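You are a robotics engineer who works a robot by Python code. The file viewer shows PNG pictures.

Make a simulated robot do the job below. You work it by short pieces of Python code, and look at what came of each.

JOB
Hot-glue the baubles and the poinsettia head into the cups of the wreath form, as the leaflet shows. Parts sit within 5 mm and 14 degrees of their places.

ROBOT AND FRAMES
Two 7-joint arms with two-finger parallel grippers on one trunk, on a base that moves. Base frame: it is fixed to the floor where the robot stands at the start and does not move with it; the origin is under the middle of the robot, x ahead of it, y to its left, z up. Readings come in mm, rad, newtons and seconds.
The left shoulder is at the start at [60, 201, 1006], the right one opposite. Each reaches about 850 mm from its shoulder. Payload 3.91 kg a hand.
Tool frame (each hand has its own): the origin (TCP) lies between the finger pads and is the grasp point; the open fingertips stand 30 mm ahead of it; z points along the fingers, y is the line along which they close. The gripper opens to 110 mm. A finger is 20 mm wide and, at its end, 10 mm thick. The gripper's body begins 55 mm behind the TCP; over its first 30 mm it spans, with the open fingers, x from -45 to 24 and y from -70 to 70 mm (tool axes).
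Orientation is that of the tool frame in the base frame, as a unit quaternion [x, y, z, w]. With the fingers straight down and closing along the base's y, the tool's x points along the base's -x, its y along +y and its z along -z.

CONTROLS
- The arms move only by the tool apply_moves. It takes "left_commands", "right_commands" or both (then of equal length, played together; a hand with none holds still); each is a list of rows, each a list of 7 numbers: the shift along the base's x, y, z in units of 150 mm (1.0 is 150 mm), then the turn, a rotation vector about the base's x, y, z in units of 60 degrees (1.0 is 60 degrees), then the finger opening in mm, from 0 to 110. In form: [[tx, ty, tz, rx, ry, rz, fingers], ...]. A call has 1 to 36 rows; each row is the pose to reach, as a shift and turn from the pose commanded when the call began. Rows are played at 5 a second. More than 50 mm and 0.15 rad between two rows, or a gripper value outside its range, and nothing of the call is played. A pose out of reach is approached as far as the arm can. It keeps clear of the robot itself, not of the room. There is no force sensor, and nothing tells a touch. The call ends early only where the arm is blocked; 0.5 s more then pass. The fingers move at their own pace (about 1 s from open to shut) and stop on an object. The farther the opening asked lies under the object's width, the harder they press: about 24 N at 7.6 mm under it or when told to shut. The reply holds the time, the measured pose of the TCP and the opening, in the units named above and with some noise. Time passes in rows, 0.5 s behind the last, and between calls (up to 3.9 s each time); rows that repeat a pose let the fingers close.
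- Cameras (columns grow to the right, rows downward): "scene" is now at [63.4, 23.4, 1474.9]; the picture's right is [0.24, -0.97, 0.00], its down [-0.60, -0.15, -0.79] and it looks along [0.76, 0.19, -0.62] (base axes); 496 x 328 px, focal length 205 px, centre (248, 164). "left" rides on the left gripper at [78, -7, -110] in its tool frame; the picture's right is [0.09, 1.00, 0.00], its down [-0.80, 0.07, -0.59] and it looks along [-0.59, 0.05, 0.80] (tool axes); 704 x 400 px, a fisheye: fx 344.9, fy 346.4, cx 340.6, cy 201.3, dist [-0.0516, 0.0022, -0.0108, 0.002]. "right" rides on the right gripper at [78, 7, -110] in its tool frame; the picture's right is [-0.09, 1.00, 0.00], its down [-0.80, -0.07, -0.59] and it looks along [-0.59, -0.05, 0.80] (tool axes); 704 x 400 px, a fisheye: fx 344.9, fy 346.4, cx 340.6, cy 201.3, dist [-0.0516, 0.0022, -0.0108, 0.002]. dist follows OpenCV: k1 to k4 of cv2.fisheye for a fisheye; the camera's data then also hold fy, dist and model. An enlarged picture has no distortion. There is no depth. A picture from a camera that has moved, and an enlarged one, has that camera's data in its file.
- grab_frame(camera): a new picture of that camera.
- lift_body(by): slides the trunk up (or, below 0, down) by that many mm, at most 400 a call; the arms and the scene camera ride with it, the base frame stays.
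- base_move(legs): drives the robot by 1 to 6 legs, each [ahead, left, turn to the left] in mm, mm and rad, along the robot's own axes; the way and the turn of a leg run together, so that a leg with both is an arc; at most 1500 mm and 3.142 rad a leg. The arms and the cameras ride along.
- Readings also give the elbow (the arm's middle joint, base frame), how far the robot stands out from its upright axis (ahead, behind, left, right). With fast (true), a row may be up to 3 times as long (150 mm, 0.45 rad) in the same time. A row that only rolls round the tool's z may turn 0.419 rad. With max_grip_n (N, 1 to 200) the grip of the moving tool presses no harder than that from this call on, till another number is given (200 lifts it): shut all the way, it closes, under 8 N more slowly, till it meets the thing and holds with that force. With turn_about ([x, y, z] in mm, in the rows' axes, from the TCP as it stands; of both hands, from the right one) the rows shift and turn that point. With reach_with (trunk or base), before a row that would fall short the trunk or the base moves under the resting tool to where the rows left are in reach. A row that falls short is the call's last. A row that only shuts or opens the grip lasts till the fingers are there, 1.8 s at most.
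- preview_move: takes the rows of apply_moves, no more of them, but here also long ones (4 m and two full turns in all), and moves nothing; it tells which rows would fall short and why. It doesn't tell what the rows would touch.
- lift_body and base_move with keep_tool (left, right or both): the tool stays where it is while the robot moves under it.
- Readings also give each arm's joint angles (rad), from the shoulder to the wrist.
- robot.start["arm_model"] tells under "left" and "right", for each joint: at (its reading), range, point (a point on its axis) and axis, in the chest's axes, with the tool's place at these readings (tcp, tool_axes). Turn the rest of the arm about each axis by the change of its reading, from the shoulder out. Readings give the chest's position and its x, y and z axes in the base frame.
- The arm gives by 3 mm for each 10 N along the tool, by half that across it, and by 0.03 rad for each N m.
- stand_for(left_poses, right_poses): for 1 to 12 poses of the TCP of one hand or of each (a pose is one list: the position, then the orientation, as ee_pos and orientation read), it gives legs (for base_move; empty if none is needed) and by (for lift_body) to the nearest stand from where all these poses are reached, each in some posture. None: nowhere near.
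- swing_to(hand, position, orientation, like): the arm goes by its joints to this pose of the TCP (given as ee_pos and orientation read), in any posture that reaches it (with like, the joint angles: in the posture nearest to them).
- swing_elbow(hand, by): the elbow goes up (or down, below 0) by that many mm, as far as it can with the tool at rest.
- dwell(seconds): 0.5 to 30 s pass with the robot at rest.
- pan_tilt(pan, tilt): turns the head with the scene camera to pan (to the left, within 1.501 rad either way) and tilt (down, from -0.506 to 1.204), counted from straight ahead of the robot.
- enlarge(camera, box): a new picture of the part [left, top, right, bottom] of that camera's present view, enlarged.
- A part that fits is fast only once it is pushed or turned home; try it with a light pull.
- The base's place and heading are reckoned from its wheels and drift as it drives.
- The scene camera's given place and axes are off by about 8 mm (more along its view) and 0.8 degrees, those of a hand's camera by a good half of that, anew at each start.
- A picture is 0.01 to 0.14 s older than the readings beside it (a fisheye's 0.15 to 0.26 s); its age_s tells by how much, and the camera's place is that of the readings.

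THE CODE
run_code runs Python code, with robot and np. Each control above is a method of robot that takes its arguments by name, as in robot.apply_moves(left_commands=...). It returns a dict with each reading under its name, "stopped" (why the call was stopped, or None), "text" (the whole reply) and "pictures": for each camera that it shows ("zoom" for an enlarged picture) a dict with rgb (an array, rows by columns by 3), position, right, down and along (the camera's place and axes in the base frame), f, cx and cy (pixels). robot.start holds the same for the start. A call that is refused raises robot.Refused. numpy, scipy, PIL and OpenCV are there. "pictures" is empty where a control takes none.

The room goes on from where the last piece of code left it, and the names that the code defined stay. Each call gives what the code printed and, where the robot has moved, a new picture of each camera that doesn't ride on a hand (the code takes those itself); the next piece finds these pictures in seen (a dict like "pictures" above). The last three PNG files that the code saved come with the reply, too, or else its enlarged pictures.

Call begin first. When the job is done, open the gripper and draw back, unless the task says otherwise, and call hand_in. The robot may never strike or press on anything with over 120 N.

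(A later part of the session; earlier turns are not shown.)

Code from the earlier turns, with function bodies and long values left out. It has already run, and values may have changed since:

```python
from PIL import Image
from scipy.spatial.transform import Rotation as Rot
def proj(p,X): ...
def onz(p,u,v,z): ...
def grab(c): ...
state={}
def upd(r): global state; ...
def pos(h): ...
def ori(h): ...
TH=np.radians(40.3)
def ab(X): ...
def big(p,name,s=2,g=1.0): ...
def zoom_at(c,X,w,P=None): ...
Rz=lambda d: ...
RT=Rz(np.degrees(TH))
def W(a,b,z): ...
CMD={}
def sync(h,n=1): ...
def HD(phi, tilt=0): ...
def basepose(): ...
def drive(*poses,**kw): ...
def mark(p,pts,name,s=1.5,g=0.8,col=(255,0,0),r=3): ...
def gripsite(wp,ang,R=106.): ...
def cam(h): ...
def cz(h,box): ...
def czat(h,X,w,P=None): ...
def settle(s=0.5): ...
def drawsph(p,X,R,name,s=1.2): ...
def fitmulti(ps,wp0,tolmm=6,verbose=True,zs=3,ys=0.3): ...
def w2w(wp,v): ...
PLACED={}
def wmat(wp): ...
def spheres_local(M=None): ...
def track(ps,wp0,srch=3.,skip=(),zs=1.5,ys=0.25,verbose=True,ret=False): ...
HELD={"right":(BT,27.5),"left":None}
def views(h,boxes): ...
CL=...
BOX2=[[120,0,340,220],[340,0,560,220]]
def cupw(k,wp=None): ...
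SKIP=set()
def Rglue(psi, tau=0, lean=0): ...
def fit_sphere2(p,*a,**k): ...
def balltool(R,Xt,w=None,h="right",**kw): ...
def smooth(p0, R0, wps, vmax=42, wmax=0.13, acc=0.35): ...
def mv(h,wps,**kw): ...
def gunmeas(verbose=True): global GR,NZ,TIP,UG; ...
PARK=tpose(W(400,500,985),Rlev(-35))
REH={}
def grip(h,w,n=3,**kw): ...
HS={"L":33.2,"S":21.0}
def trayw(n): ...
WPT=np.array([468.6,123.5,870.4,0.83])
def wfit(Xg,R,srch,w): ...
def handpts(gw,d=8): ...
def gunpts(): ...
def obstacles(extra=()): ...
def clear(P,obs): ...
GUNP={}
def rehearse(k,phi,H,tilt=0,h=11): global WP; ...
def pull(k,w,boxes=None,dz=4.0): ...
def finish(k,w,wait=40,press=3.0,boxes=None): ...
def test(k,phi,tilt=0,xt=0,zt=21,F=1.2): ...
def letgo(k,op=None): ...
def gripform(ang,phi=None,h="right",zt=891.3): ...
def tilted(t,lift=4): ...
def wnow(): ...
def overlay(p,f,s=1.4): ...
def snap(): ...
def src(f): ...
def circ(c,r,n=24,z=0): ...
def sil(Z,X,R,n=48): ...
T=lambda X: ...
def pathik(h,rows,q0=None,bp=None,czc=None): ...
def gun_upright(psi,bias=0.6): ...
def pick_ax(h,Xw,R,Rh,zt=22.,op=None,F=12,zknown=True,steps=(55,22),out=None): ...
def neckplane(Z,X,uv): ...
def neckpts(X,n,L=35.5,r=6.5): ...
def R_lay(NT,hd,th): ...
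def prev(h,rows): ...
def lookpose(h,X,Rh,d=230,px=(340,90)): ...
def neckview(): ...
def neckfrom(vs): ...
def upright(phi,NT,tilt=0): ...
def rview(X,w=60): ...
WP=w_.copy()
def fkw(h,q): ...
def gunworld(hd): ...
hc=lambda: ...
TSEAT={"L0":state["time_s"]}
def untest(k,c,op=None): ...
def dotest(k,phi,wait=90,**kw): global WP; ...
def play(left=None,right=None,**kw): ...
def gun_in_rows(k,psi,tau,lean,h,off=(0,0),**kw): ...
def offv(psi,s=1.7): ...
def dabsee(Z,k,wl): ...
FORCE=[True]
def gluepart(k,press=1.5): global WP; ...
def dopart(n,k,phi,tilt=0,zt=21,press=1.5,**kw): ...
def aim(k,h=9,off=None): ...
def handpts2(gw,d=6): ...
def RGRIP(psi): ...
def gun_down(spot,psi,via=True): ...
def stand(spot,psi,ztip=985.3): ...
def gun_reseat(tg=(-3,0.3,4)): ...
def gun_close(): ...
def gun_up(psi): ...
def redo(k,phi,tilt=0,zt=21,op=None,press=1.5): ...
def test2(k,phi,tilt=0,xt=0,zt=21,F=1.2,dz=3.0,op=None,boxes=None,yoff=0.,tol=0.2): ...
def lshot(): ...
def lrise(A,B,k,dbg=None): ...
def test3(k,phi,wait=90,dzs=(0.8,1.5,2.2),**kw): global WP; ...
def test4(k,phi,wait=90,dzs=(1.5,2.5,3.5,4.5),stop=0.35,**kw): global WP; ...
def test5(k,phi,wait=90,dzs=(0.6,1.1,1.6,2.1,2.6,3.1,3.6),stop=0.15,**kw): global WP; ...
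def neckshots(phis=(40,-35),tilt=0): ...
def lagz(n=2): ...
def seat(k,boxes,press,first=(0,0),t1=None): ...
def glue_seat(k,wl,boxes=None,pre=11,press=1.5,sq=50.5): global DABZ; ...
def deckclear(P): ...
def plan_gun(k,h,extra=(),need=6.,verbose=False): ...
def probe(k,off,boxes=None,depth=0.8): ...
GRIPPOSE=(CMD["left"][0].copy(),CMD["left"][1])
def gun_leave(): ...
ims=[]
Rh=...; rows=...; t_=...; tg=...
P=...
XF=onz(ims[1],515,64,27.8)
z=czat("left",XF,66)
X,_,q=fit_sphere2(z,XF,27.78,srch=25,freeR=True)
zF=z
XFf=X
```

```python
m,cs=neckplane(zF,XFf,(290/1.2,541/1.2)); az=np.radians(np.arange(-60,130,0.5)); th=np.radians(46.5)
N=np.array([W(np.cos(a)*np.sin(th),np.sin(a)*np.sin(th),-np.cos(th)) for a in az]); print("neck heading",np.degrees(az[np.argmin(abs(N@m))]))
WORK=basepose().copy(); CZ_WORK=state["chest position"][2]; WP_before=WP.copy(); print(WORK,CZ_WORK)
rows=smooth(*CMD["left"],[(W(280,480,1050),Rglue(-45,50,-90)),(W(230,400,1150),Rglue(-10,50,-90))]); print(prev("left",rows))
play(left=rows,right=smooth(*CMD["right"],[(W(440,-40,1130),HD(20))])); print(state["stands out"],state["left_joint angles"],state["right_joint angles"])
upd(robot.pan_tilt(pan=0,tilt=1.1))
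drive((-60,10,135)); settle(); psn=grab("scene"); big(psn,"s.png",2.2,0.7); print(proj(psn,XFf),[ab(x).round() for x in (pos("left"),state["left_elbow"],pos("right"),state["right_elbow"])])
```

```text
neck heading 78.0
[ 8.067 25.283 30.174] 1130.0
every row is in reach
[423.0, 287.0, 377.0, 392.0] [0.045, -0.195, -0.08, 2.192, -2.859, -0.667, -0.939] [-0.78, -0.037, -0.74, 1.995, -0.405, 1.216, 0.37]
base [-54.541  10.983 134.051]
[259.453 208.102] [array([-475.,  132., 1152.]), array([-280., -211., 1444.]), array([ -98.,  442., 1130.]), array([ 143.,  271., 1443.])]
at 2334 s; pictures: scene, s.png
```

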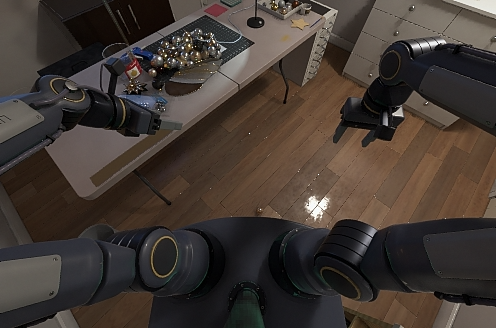

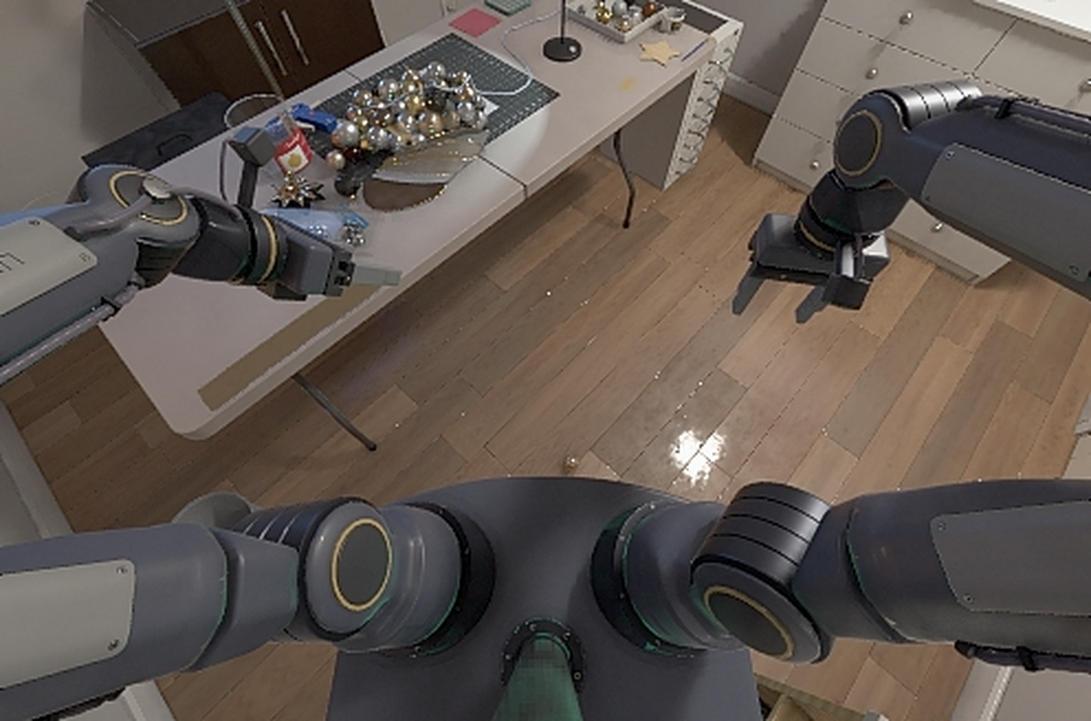

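```python
for by in (-300,-250):
    r=upd(robot.lift_body(by=by)); print(r["stopped"],state["chest position"][2])
settle(); sync("left"); sync("right"); CMD["right"][1]=HD(20+basepose()[2]-WORK[2]) if (HD(20+basepose()[2]-WORK[2])*ori("right").inv()).magnitude()<0.02 else ori("right")
XF=W(-302,386,28.5)
for hd in (78,95):
    Rp=HD(hd,46); rows=smooth(*CMD["right"],[(W(-270,400,380),HD(110,15)),(XF-Rp.apply([0,0,130])+[0,0,30],Rp),(XF-Rp.apply([0,0,22]),Rp)],vmax=70,wmax=0.2,acc=1)
    print(prev("right",rows)[:300]); o=pathik("right",rows); print(min(x[3] for x in o),o[-1])
```

```text
None 833.1
None 579.2
every row is in reach
0.010000000000000231 (array([-0.607,  2.049, -0.291,  1.114, -1.275,  0.848,  2.882]), np.float64(0.010511567007177819), [array([ 50., 194., 579.]), array([-275.,  222.,  492.]), array([-336.,  226.,  186.])], np.float64(0.010000000000000231))
right hand would fall short: row 7, 8, 9, 10 (row 7: the arm would meet the other arm; short by 20.0 mm and 0.052 rad; no clear posture reaches the last pose from here; it does with the base -71.0 mm ahead and 71.0 to the left; it does with the tool turned by [0.122, -0.122, -0.192] rad about the ba
0.010000000000000231 (array([-0.327,  1.989, -0.041,  1.292, -2.01 ,  1.07 ,  2.992]), np.float64(0.013967209288739445), [array([ 50., 194., 579.]), array([-254.,  307.,  485.]), array([-288.,  223.,  186.])], np.float64(0.010000000000000231))
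at 2342 s; pictures: scene
```

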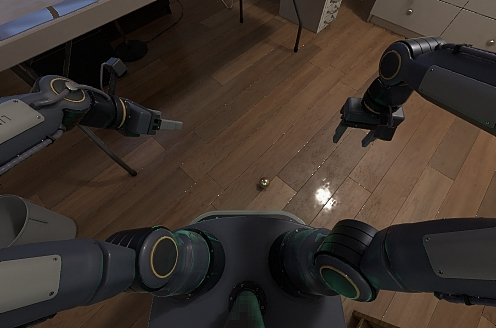

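```python
Rh=HD(108); rows=smooth(*CMD["right"],[(W(-290,390,400),HD(125)),(W(-302,386,170),Rh)],vmax=40)
t_=prev("right",rows+smooth(*rows[-1],[(W(-302,386,48),Rh)])); print(t_[:300]); assert t_.startswith("every")
play(right=[(p,r,70) for p,r in rows]); settle()
X,Xz,q,Z=wfit(XF,27.78,18,150); print(ab(X),ab(Xz),q,ab(state["right_elbow"]),state["right_joint angles"]); drawsph(Z,X,27.78,"l.png",1)
```

```text
every row is in reach
[-299.334  385.047   30.102] [-299.435  385.508   28.5  ] 1.0 [-244.973  336.38   677.8  ] [-0.421, 1.407, -0.389, 1.628, 0.199, 0.244, 0.59]
at 2347 s; pictures: scene, l.png
```

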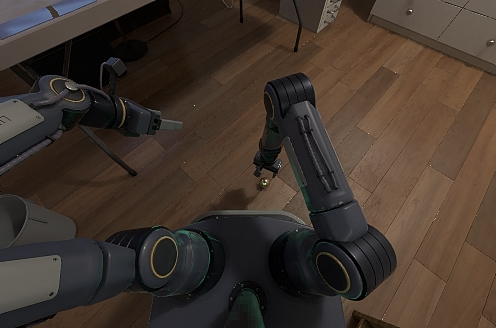

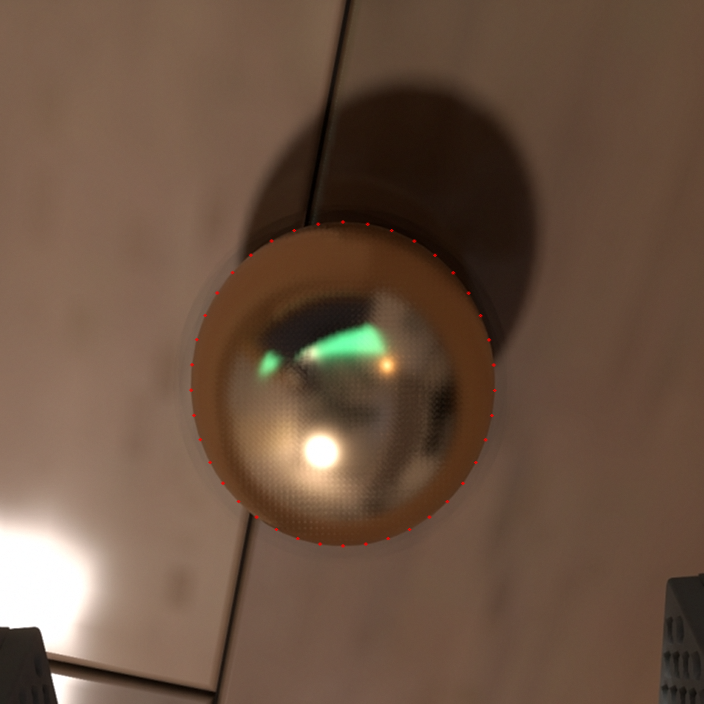

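```python
R=27.78; NW=W(np.cos(np.radians(78))*np.sin(th),np.sin(np.radians(78))*np.sin(th),-np.cos(th))
Z,X=pick_ax("right",W(-299.4,385.3,29),R,Rh,zt=15,steps=(70,25)); NT=Rh.inv().apply(NW)
c=CMD["right"][0]; mv("right",[(c+[0,0,8],None)],vmax=4); mv("right",[(c+[0,0,60],None)],vmax=20); settle()
Xt,q,Zt=balltool(R,np.array([0,0,15.])); print(Xt,q,state["right_grip_width"]); HELD["right"]=(Xt,R); assert q>0.7
mv("right",[(W(-280,390,330),HD(120)),(W(-110,440,583),HD(124))],vmax=36); settle(); Xt,q,_=balltool(R,Xt,srch=8); print(Xt,q)
for by in (280,None):
    r=upd(robot.lift_body(by=float(by or CZ_WORK+2-state["chest position"][2]))); settle(); sync("left"); sync("right"); Xt,q,_=balltool(R,Xt,srch=8); print(r["stopped"],state["chest position"][2],Xt,q)
upd(robot.pan_tilt(pan=-0.452,tilt=0.949)); assert Xt[2]<23
x,y,th_=state["robot x, y, heading"]; r=upd(robot.base_move(legs=[[0.,0.,float(np.radians(WORK[2])+TH-th_)]])); settle(); sync("left"); sync("right"); print(basepose()); Xt,q,_=balltool(R,Xt,srch=8); print(Xt,q); HELD["right"]=(Xt,R)
```

```text
hover [-299.704  384.437   29.662] [-299.766  384.683   29.   ] 0.99
 hover [-299.097  384.493   29.692] [-299.177  384.83    29.   ] 1.0
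 at [-299.518  384.942   28.592] [-0.228  0.342  0.549] 0.99
 grip 54.7
[-0.386 -0.118 14.448] 1.0 54.7
[-0.401 -0.118 14.37 ] 1.0
None 856.4 [-0.38  -0.124 14.336] 1.0
None 1134.3 [-0.393 -0.091 14.337] 0.9666666666666667
[-58.895   7.858  29.2  ]
[-0.427 -0.106 14.424] 0.95
at 2378 s; pictures: scene, 2838_zoom.png, 2841_zoom.png, 2845_zoom.png
```

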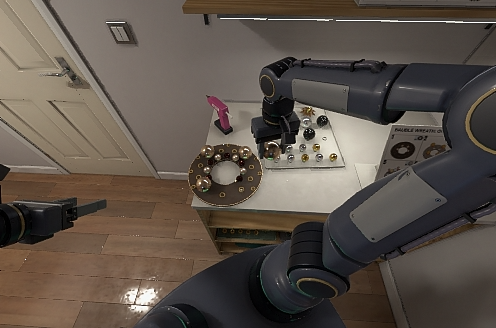

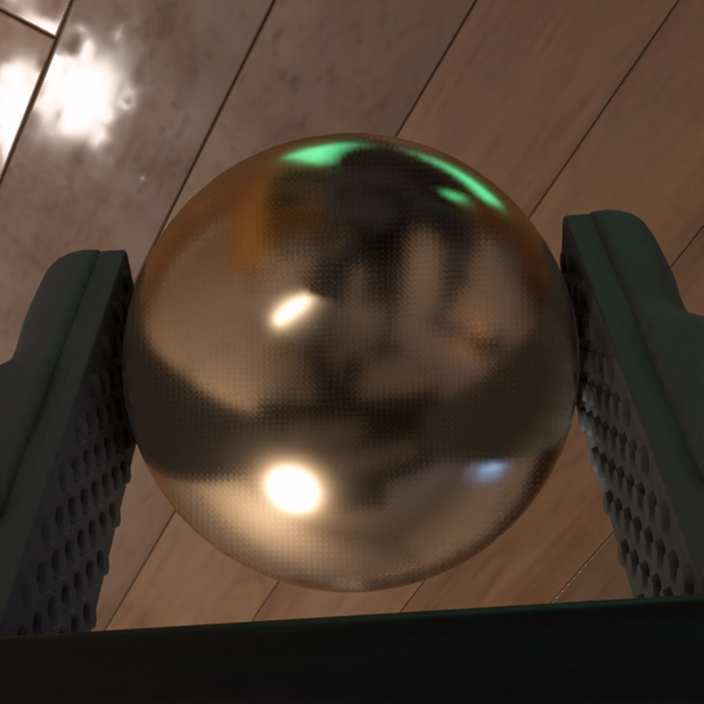

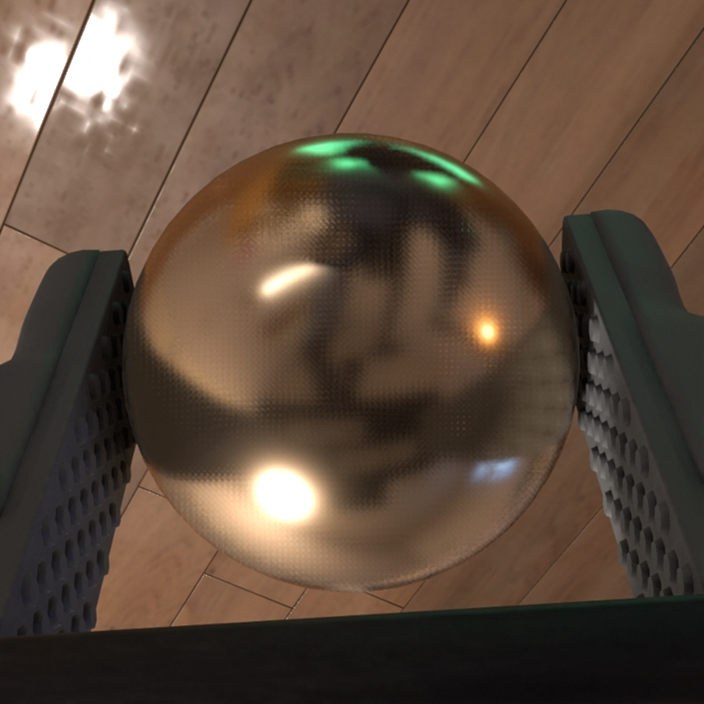

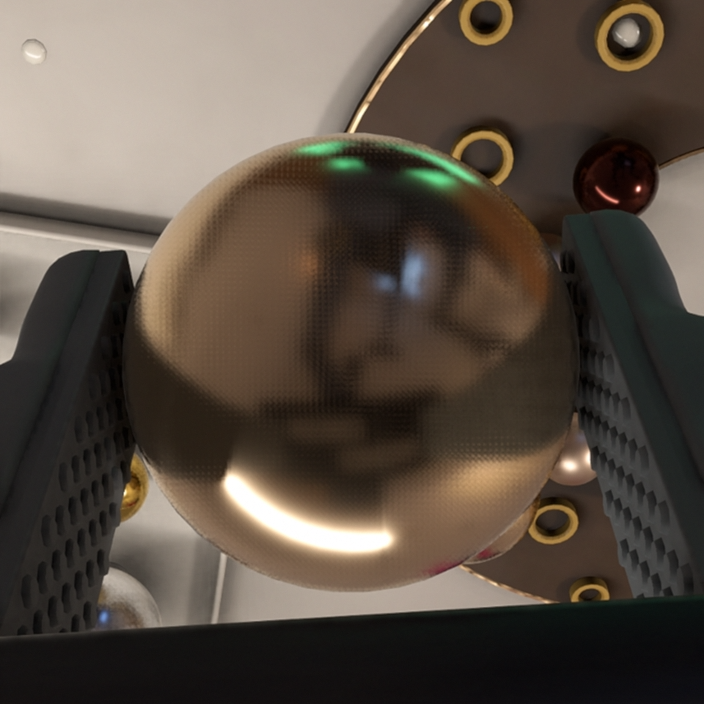

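```python
mv("right",[(W(430,90,1085),HD(30))]); settle()
ps=views("right",[None]); w_=fitmulti(ps,WP,tolmm=25,ys=4,verbose=False); w_=track(views("right",BOX2),np.r_[w_[:2],870.3,w_[3]],srch=3,ys=1.5,skip=SKIP); print(w_-WP_before)
def redrift(w0,w1):
    global WPT,GRIPPOSE,WP,WORK
    dR=Rz(w1[3]-w0[3]); T=lambda X:dR.apply(np.array(X)-W(w0[0],w0[1],0))+W(w1[0],w1[1],0)
    WPT=np.r_[ab(T(W(WPT[0],WPT[1],0)))[:2],WPT[2],WPT[3]+w1[3]-w0[3]]; GRIPPOSE=(T(GRIPPOSE[0]),dR*GRIPPOSE[1]); WP=np.r_[w1[:2],870.3,w1[3]]
    WORK=np.r_[ab(T(W(WORK[0],WORK[1],0)))[:2],WORK[2]+w1[3]-w0[3]]; return T
Td=redrift(WP_before,w_); print(WORK,ab(GRIPPOSE[0]),ab(trayw("sA")))
Rl=HD(90); print(ab(Rl.apply(NT))); Xs=Td(W(440,-105,889)); tcp=Xs-Rl.apply(Xt)
rows=smooth(*CMD["right"],[(np.r_[tcp[:2],1040],Rl),(tcp+[0,0,12],None)],vmax=30,wmax=0.1); print(prev("right",rows)[:200], min(clear(r[1].apply(handpts(66))+r[0],obstacles()) for r in rows))
```

```text
track [464.739 115.229 870.277   0.755] n 431/497 rms 1.10
[  2.457 -11.824  -0.023  -1.357]
[ 8.241 24.244 28.817] [720.305 157.852 939.026] [655.821 -86.191 899.2  ]
[ 0.363  0.628 -0.688]
every row is in reach 11.923711860894286
at 2381 s; pictures: scene, 2850_zoom.png, 2851_zoom.png
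```

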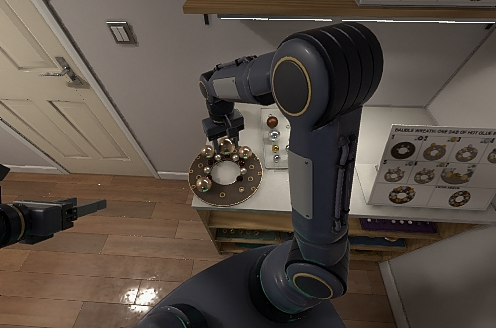

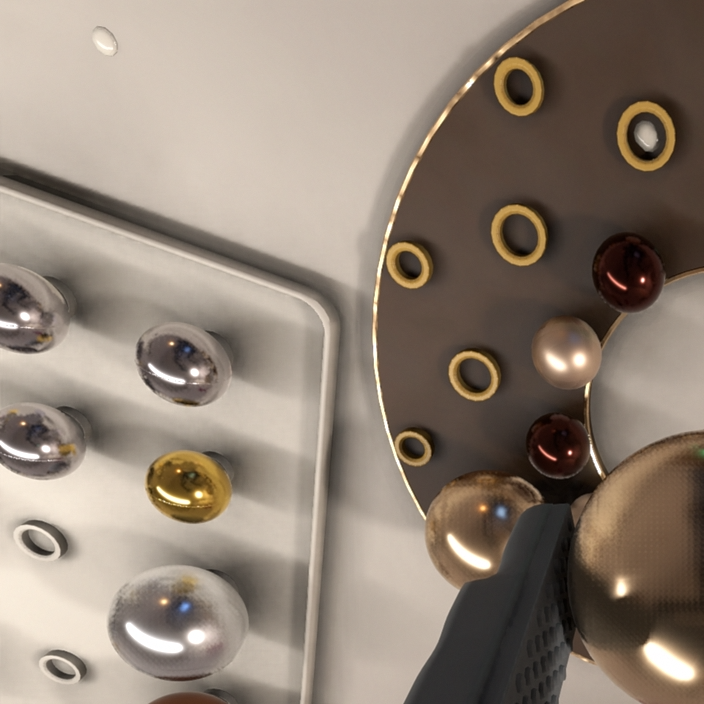

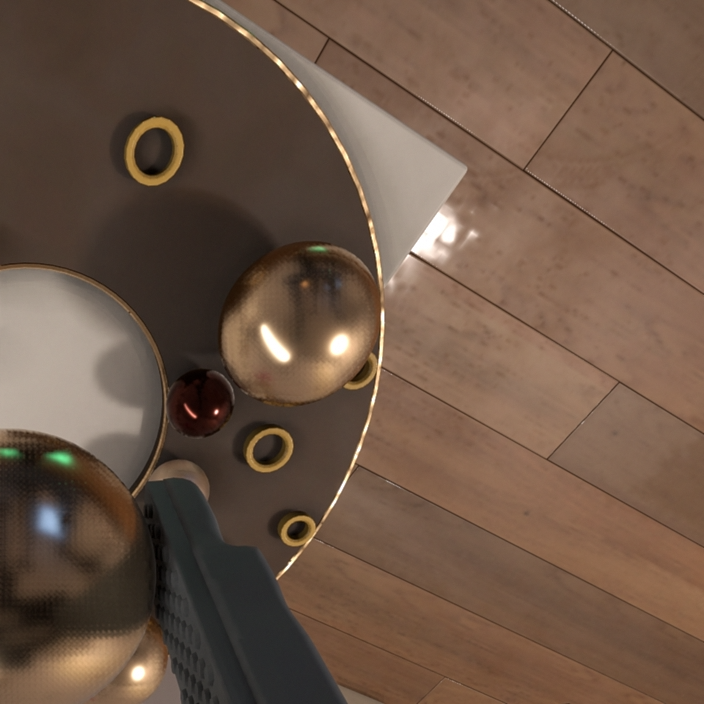

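```python
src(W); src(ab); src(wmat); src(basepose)
def reframe(dyaw):
    global TH,RT,WP,WPT,WORK,PARK
    cw,ct,cb=W(WP[0],WP[1],0),W(WPT[0],WPT[1],0),W(WORK[0],WORK[1],0)
    TH=TH+np.radians(dyaw); RT=Rz(np.degrees(TH))
    WP=np.r_[ab(cw)[:2],870.3,WP[3]-dyaw]; WPT=np.r_[ab(ct)[:2],WPT[2],WPT[3]-dyaw]; WORK=np.r_[ab(cb)[:2],WORK[2]-dyaw]; PARK=(Rz(dyaw).apply(PARK[0]),Rz(dyaw)*PARK[1])
t0_=trayw("sA"); c0_=cupw("L9"); reframe(-1.357); print(WP,WORK,ab(GRIPPOSE[0]),ab(trayw("sA")),trayw("sA")-t0_,cupw("L9")-c0_,basepose())
```

```text
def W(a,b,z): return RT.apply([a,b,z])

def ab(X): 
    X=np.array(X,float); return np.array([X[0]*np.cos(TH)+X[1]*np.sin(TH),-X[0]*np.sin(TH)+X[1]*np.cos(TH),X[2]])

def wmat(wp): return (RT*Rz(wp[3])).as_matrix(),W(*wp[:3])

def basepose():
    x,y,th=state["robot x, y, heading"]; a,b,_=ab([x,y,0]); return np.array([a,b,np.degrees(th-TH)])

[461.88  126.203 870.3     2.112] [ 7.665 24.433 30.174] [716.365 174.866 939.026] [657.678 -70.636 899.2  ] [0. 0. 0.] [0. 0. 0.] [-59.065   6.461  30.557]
at 2381 s; pictures: none, as the robot has not moved
```

```python
R=27.78
Rl=HD(90); Xs=W(440,-105,889); tcp=Xs-Rl.apply(Xt)
mv("right",[(np.r_[tcp[:2],1040],Rl),(tcp+[0,0,12],None)],vmax=30,wmax=0.1); settle()
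Xt,q,Zt=balltool(R,Xt); print(Xt,q); tcp=Xs-Rl.apply(Xt)
mv("right",[(tcp+[0,0,3],None)],vmax=5); mv("right",[(tcp+[0,0,-0.3],None)],vmax=1.5); settle(); print(lagz(3), balltool(R,Xt)[:2])
grip("right",59,3); settle(1); grip("right",66,2); settle(1); Xt3,q,Zt=balltool(R,Xt); print("after opening",Xt3,q); HELD["right"]=None
Xs=CMD["right"][0]+CMD["right"][1].apply(Xt3); print(ab(Xs)); Xs[2]=887.5
mv("right",[(CMD["right"][0]+[0,0,35],None)],vmax=12); mv("right",[(CMD["right"][0]+[0,0,85],None)],vmax=25)
Rp=HD(60,46)
rows=smooth(*CMD["right"],[(Xs-Rp.apply([0,0,125])+[0,0,20],Rp)],vmax=30,wmax=0.11)
t_=prev("right",rows+smooth(*rows[-1],[(Xs-Rp.apply([0,0,22]),None)])); print(t_); assert t_.startswith("every")
play(right=rows); settle(); print("elbow",ab(state["right_elbow"]),state["right_joint angles"])
```

```text
[-0.414 -0.086 14.37 ] 0.9166666666666666
(np.float64(1.4299000890562183), [np.float64(1.4299000890562183), np.float64(1.4299000890562183), np.float64(1.4299000890562183)]) (array([-0.439, -0.112, 14.485]), 0.8833333333333333)
after opening [-0.467  0.227 14.026] 0.9583333333333334
[ 439.687 -104.947  889.044]
every row is in reach
elbow [ 231.048 -246.119 1428.3  ] [0.705, 0.23, -0.529, 2.236, 1.107, 0.913, -2.662]
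at 2400 s; pictures: scene, 2856_zoom.png, 2862_zoom.png, 2867_zoom.png
```

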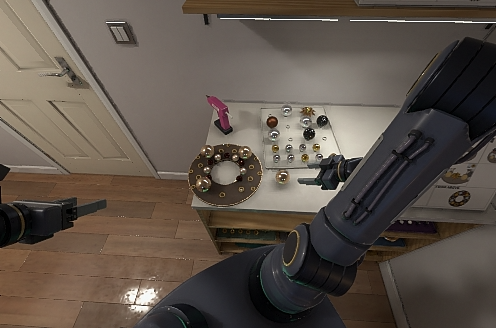

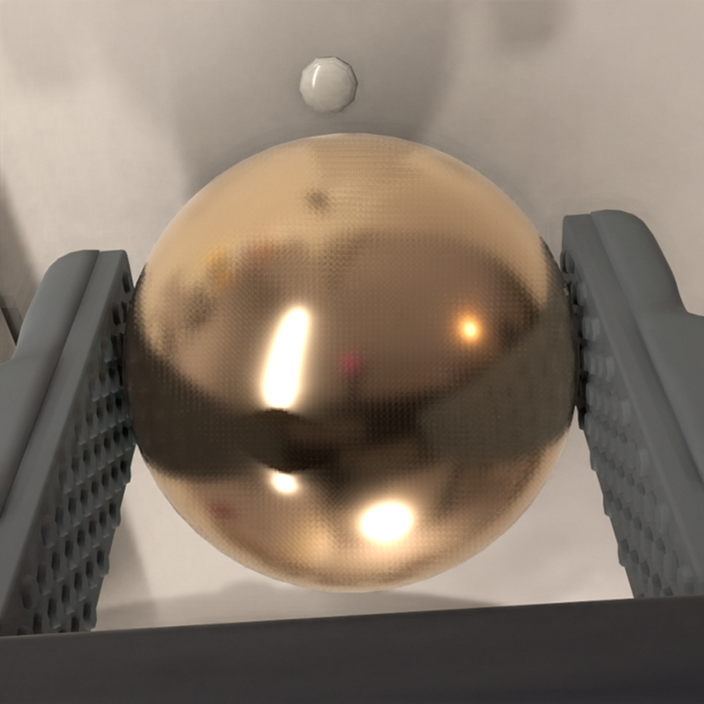

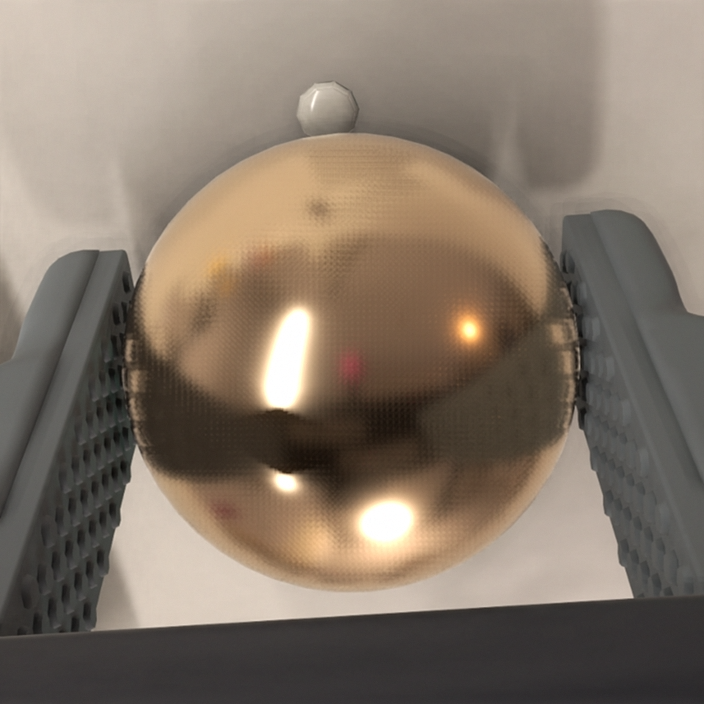

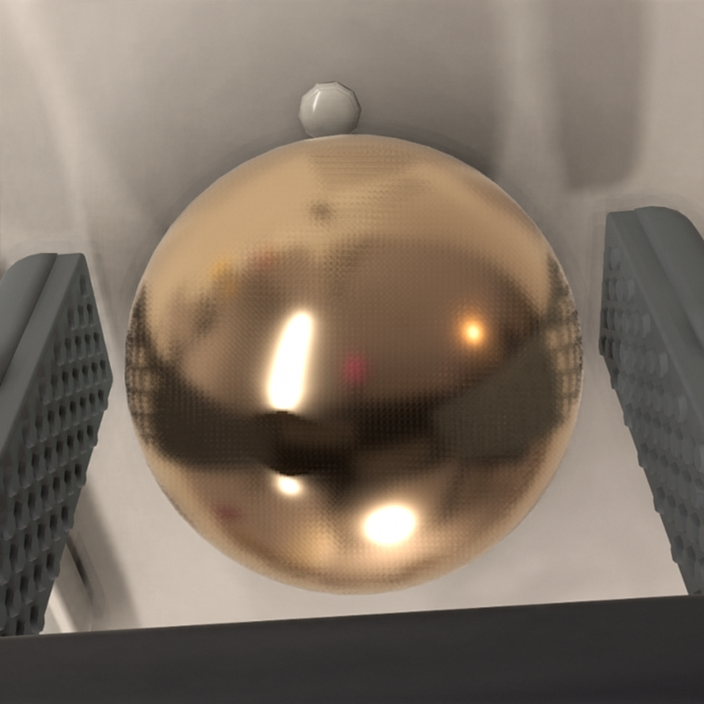

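```python
Z,X=pick_ax("right",Xs,R,Rp)
c=CMD["right"][0]; mv("right",[(c+[0,0,8],None)],vmax=4); mv("right",[(c+[0,0,110],None)],vmax=25)
mv("right",[(W(450,-20,1060),HD(5.4)),(W(480,-20,1130),HD(5.4))],vmax=30,wmax=0.11); settle()
Xt,q,Zt=balltool(R,np.array([0,0,22.])); print(Xt,q,state["right_grip_width"],state["right_joint angles"]); HELD["right"]=(Xt,R)
Xw=CMD["right"][0]+CMD["right"][1].apply(Xt)
Rh=Rglue(-75,-15,-90); t=lookpose("left",Xw,Rh,330,(340,70))
rows=smooth(*CMD["left"],[(W(400,360,1100),Rglue(-45,0,-90)),(t,Rh)],vmax=35); t_=prev("left",rows); print(t_); assert t_.startswith("every"); play(left=rows); settle()
v1=neckview(); mv("right",[(None,HD(-50))]); settle(); v2=neckview()
Image.fromarray(np.hstack([mark(v[0],sil(v[0],v[1],R)+neckpts(v[1],v[2].apply([0,0,1.]),33.5,6),None,1,0.7,r=1) for v in (v1,v2)])).save("l.png"); print(v1[3],v2[3],state["right_joint angles"],state["left_joint angles"])
```

```text
hover [ 438.907 -104.918  887.451] [ 438.845 -105.019  887.5  ] 0.97
 hover [ 439.067 -104.486  887.653] [ 439.314 -104.085  887.5  ] 0.97
 at [ 438.356 -105.115  887.51 ] [ 0.816  0.352 -0.754] 0.94
 grip 54.6
[ 0.651 -0.166 21.163] 0.975 54.6 [-0.496, 0.344, -0.709, 1.628, -0.134, 1.19, 0.309]
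every row is in reach
0.8916666666666667 0.85 [-0.625, 0.387, -0.895, 1.63, -0.049, 1.182, 1.197] [-0.023, 1.262, 0.159, 1.288, -1.859, -1.489, -2.271]
at 2422 s; pictures: scene, l.png
```

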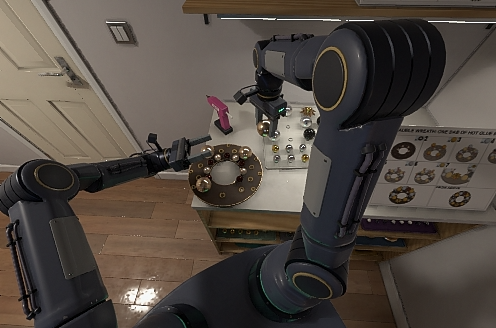

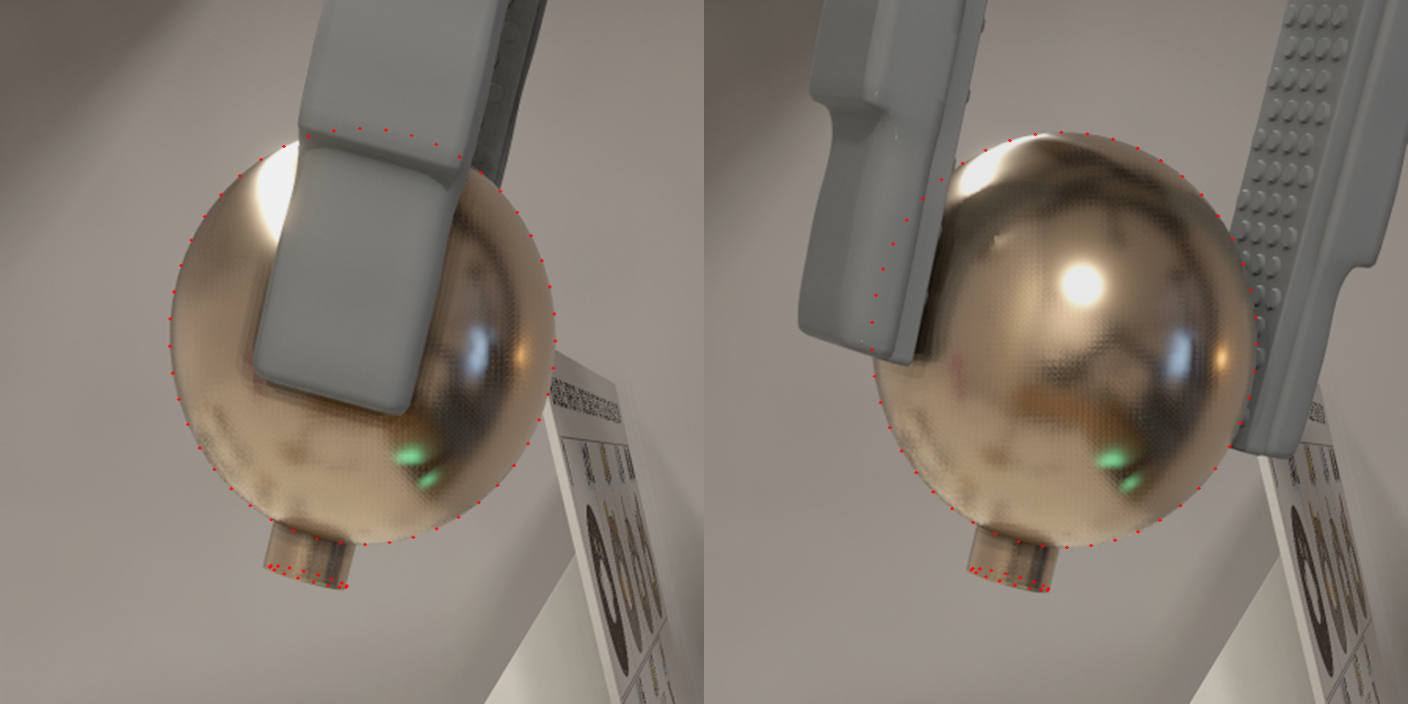

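```python
play(left=smooth(*CMD["left"],[(W(380,380,1100),Rglue(-45,0,-90))]),right=smooth(*CMD["right"],[(W(400,0,1100),HD(20))]))
drive((WORK[0],WORK[1],basepose()[2])); settle(); sync("left"); sync("right")
def snapori(h,Rnom):
    if (Rnom*CMD[h][1].inv()).magnitude()<0.012: CMD[h][1]=Rnom
snapori("right",HD(20)); snapori("left",Rglue(-45,0,-90))
WP_before=WP.copy(); mv("right",[(W(430,90,1085),HD(30))]); settle()
w_=track(views("right",BOX2),WP,srch=5,ys=1.5,skip=SKIP); print(w_-WP_before); redrift(WP_before,np.r_[w_[:3],WP_before[3]])
mv("right",[(W(470,-120,1060),HD(5.4))])
def gun_fetch():
    p,Rg=GRIPPOSE; back=Rg.apply([0,0,-1.]); obs=obstacles()
    rows=smooth(*CMD["left"],[(p+back*150+[0,0,130],Rg),(p+back*70+[0,0,60],None),(p+back*62,None)],vmax=22)
    cl=min(clear(r[1].apply(handpts2(70))+r[0],obs) for r in rows); t_=prev("left",rows+[(p,Rg)]); print(" clear",cl,t_[:200]); assert cl>5 and t_.startswith("every")
    play(left=[(a,b,72) for a,b in rows]); settle(); gunmeas(); print(hc())
    for zt in (36,4,4):
        e=hc()-[-3,0.3,zt]; assert np.linalg.norm(e[:2])<6,e
        mv("left",[(CMD["left"][0]+Rg.apply(e),Rg)],vmax=7); settle(); p_=gunmeas(); print(hc(),ab(CMD["left"][0]))
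    return p_
p=gun_fetch(); big(p,"l.png",1,0.7)
```

```text
base [12.023 24.741 30.442]
track [462.447 128.088 871.06    2.137] n 435/487 rms 1.19
[0.568 1.885 0.76  0.024]
 clear 10.374483284927578 every row is in reach
 gun tip [  82.817 -103.586   57.579] rot [ 5.3 -4.1 10.3] res 0.54 w 72.6
[-3.383 -1.674 62.34 ]
 gun tip [  82.653 -100.977   35.952] rot [ 3.1 -3.8 10.3] res 0.64 w 72.6
[-3.347  1.21  36.931] [691.831 202.14  938.021]
 gun tip [  83.023 -100.329    7.727] rot [ 0.9 -3.5 10.2] res 0.87 w 72.6
[-2.599  2.137  4.749] [715.44  179.162 937.99 ]
 gun tip [  82.451 -101.663    7.475] rot [ 0.6 -3.8 10.1] res 0.87 w 72.6
[-3.088  0.843  3.626] [714.906 177.472 938.967]
at 2442 s; pictures: scene, l.png
```

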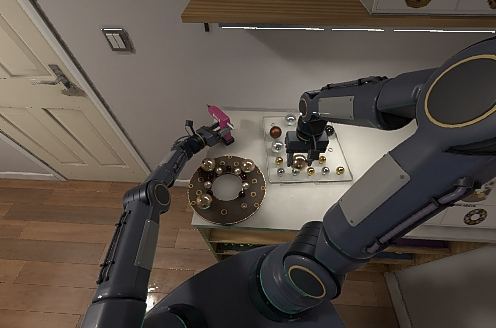

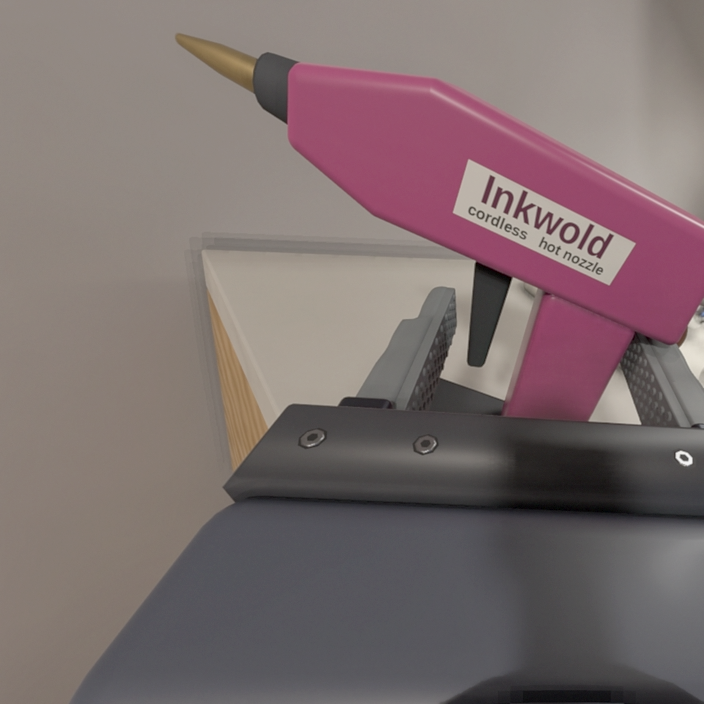

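```python
gun_close(); gun_up(-45)
def towait(k):
    r=REH[k]; a=np.radians(GUNP[k][0]); c=CMD["right"][0]
    mv("right",[(np.r_[c[:2],1010],None),(np.r_[r["hov"][:2],1010]+W(215*np.cos(a),215*np.sin(a),0),None)])
rehearse("L9",-49.5,HS["L"]); lg=probe("L9",(0.2,0)); towait("L9")
```

```text
gun tip [  84.195 -105.411    2.59 ] rot [ 2.8 -2.9 10.4] res 0.82 w 55.6
[-1.923 -3.33   4.122]
 gun tip [  84.804 -105.145    2.303] rot [ 2.9 -2.8 10.6] res 0.84 w 56.1
[-1.797 -3.477  4.112] [0.339, 0.656, -0.117, 1.806, -1.726, -1.347, -1.018]
 in hand [ 0.485 -0.085 21.31 ] 0.97
  part-cup [ -0.095  -0.697 117.404] wp [462.466 129.009 871.288   2.264] n 341 frac 0.94 rms 1.10
 gun plan (-50, 0, 16, 10.7)
 off (0.2, 0) above rim [ 0.4 -0.5 -6.4] down [-0.1 -0.1 -0.3] lag -0.5 form [462.3 129.  871.3   2.3]
at 2479 s; pictures: scene, 2956_zoom.png, 2961_zoom.png, 2962_zoom.png
```

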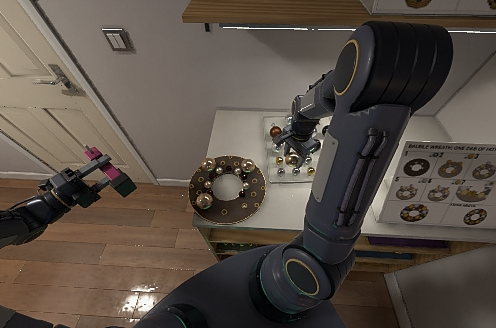

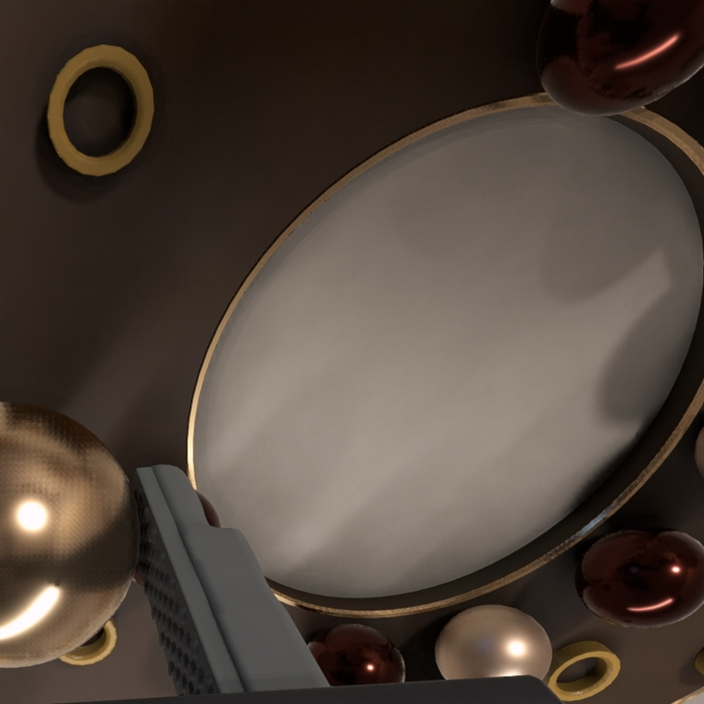

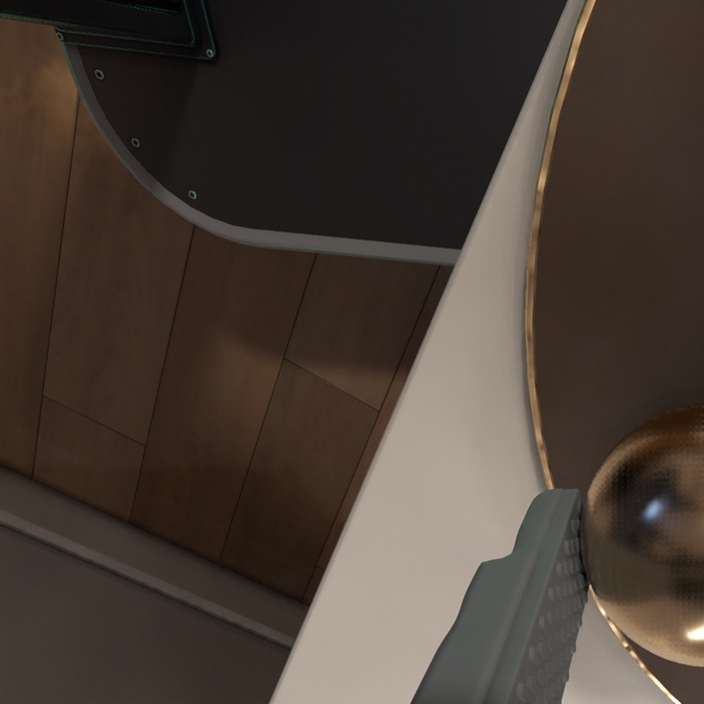

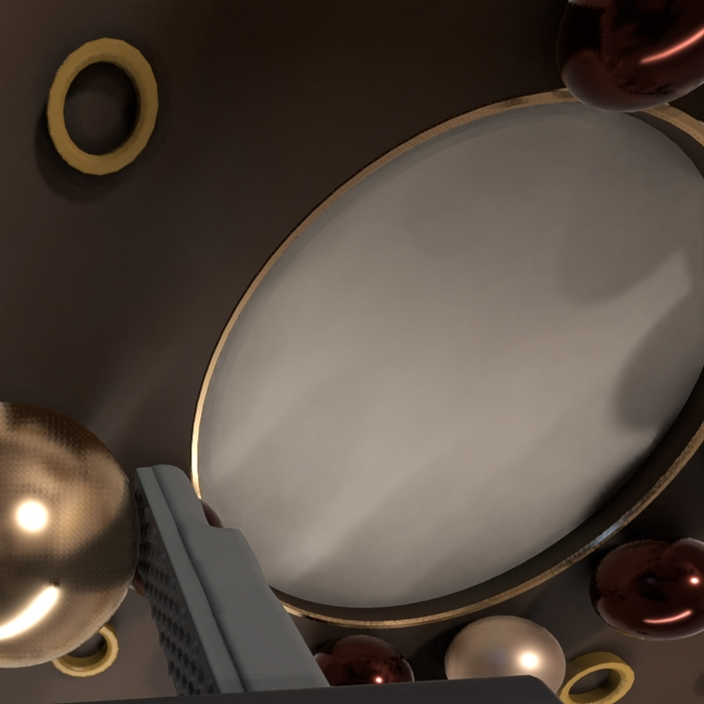

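```python
REH["L9"]["first"]=(0.2,0); FORCE[0]=True
try: gluepart("L9")
finally: FORCE[0]=False
```

```text
gun tip [  85.393 -104.925    3.501] rot [ 2.4 -2.8 10.9] res 0.86 w 56.0
 tip-cup [-0.5    0.26  37.428] wl [462.712 128.048 869.726   1.895] 207 0.93 1.24 lag [-0.2 -0.2 -0.7]
 tip-cup [-0.174  0.121  8.58 ] wl [462.842 127.759 870.079   1.858] 168 0.92 1.44 lag [-0.6 -0.1  0.5]
 rows 14 11 hand clearance 45
 dab seen 0.159 -> 0.236 [0.2 0.3] w 53.5
  part-cup [-0.792  1.083 43.188] wp [463.076 127.735 871.301   2.354] n 104 frac 0.90 rms 1.25
 try (0, 0) lag 1.3 then [1.] at 5.4 s
  part-cup [-0.165 -0.085 32.294] wp [463.103 127.951 869.706   2.291] n 77 frac 0.94 rms 1.06
track [462.961 128.938 871.138   2.197] n 395/420 rms 1.09
 placed L9 free [-0.257 -0.476 31.428] at seat z [-0.403 -0.263 32.2  ] 0.88
 gun tip [  81.66  -107.676    2.066] rot [ 2.7 -1.7  8. ] res 0.85 w 55.8
[-0.165 -2.155  5.11 ]
at 2496 s; pictures: scene, dab.png, r.png
```

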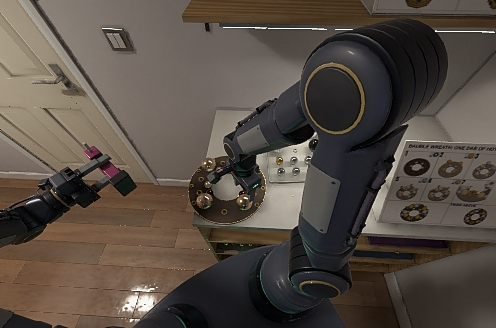

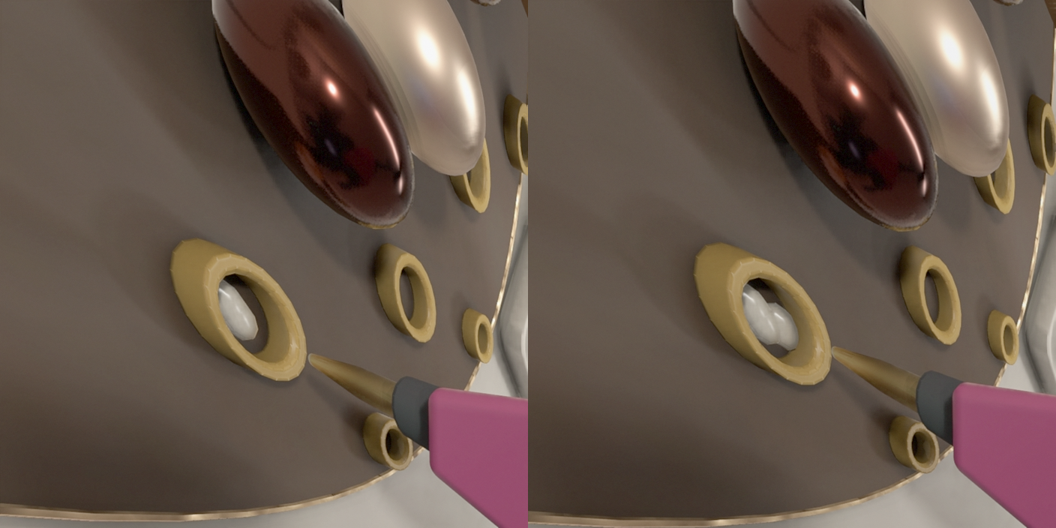

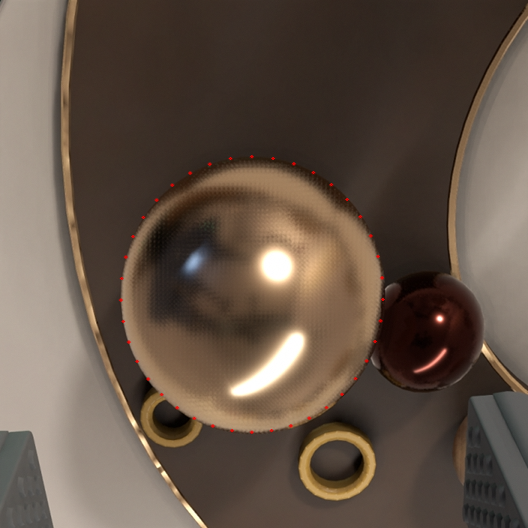

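```python
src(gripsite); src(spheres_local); print([(c.round(1),round(r,1)) for c,r in spheres_local()])
while state["time_s"]-TSEAT["L9"]<80: settle(30)
def tilt_on(ang=288.5,deg=15):
    global TT0
    w=gripform(ang); P0=(CMD["right"][0].copy(),CMD["right"][1]); TT0=(P0,w); obs=obstacles()
    mv("right",[(P0[0]+[0,0,7],None)],vmax=2.5); settle()
    lift=7+152*np.sin(np.radians(deg)); Rt=P0[1]*Rot.from_euler("y",deg,degrees=True)
    fw=P0[1].apply([-1,0,0.]); print("far edge goes",(Rt*P0[1].inv()).apply(fw)[2])
    return P0,w,(P0[0]+[0,0,lift],Rt)
P0,w,P1=tilt_on(); print(ab(P1[0]))
```

```text
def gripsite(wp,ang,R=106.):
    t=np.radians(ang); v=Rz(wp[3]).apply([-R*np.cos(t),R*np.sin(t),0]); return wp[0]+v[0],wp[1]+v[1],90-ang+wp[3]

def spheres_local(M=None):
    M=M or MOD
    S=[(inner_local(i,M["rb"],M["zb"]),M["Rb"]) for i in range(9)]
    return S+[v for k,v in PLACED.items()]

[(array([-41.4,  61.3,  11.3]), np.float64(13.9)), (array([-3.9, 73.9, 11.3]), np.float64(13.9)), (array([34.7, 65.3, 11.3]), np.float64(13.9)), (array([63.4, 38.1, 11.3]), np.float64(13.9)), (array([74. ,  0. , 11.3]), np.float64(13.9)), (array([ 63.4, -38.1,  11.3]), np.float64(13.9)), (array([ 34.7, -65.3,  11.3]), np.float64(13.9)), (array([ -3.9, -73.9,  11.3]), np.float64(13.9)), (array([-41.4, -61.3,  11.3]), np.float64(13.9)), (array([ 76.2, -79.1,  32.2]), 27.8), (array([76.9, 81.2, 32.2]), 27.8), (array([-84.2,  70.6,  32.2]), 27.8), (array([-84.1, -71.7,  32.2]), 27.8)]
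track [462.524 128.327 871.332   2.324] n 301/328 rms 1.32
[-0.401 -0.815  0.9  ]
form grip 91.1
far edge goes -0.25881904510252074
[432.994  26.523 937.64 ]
at 2596 s; pictures: scene, 3001_zoom.png, 3002_zoom.png
```

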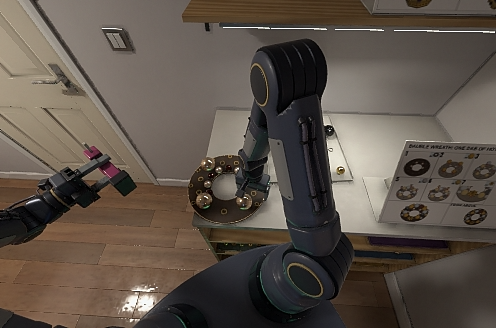

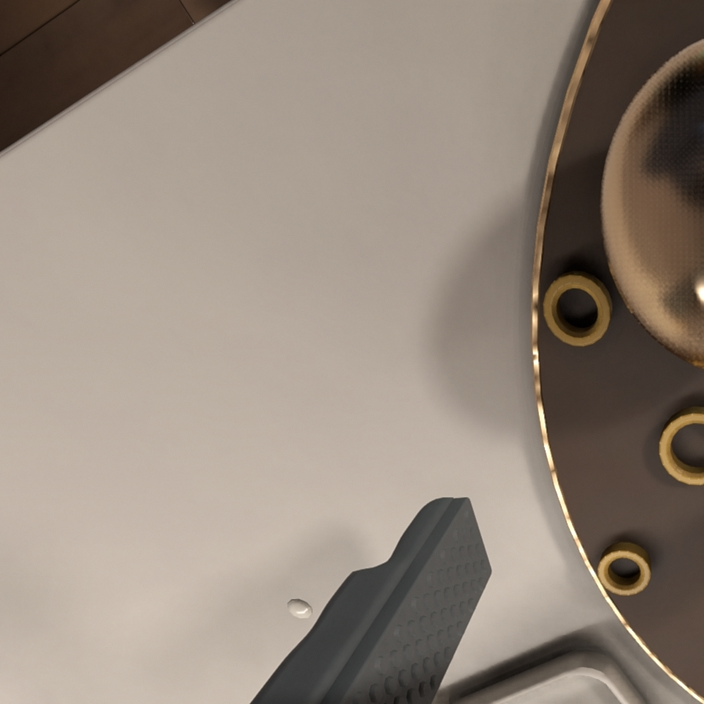

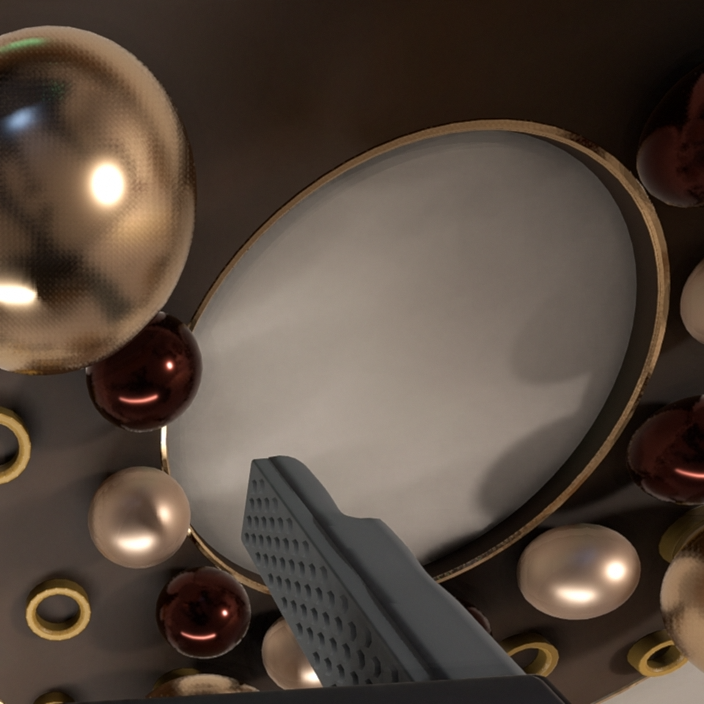

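```python
def tiltshow(P0,w):
    Rn=CMD["right"][1]*P0[1].inv(); T=lambda X: CMD["right"][0]+Rn.apply(np.array(X)-P0[0]); ims=[]
    for h,box in (("left",[100,40,300,240]),("right",[120,0,520,400])):
        Z=views(h,[box])[0]; pts=[]
        for k in CL:
            if k in PLACED: pts+=sil(Z,T(w2w(w,PLACED[k][0])),abs(PLACED[k][1]),36)
            else: pts+=[T(x) for x in circ(cupw(k,w),9 if k[0]!="S" else 6.5,8,2)]
        pts=[x for x in pts if (x-Z["position"])@Z["along"]>20]; ims.append(mark(Z,pts,None,1.2,0.7,r=1))
    Image.fromarray(np.hstack(ims)).save("l.png")
P1=(P1[0]+[0,0,5],P1[1])
mv("right",[(P0[0]+[0,0,12],None)],vmax=3); mv("right",[P1],wmax=0.018,acc=0.25); settle(1.5); tiltshow(P0,w); print(state["right_grip_width"],np.degrees(np.arccos(-ori("right").apply([0,0,1])[2])))
psn=grab("scene"); z=zoom_at("scene",W(470,120,900),130,psn); big(z,"s.png",1.5,0.7)
```

```text
69.3 14.692072107416424
at 2602 s; pictures: scene, l.png, s.png
```

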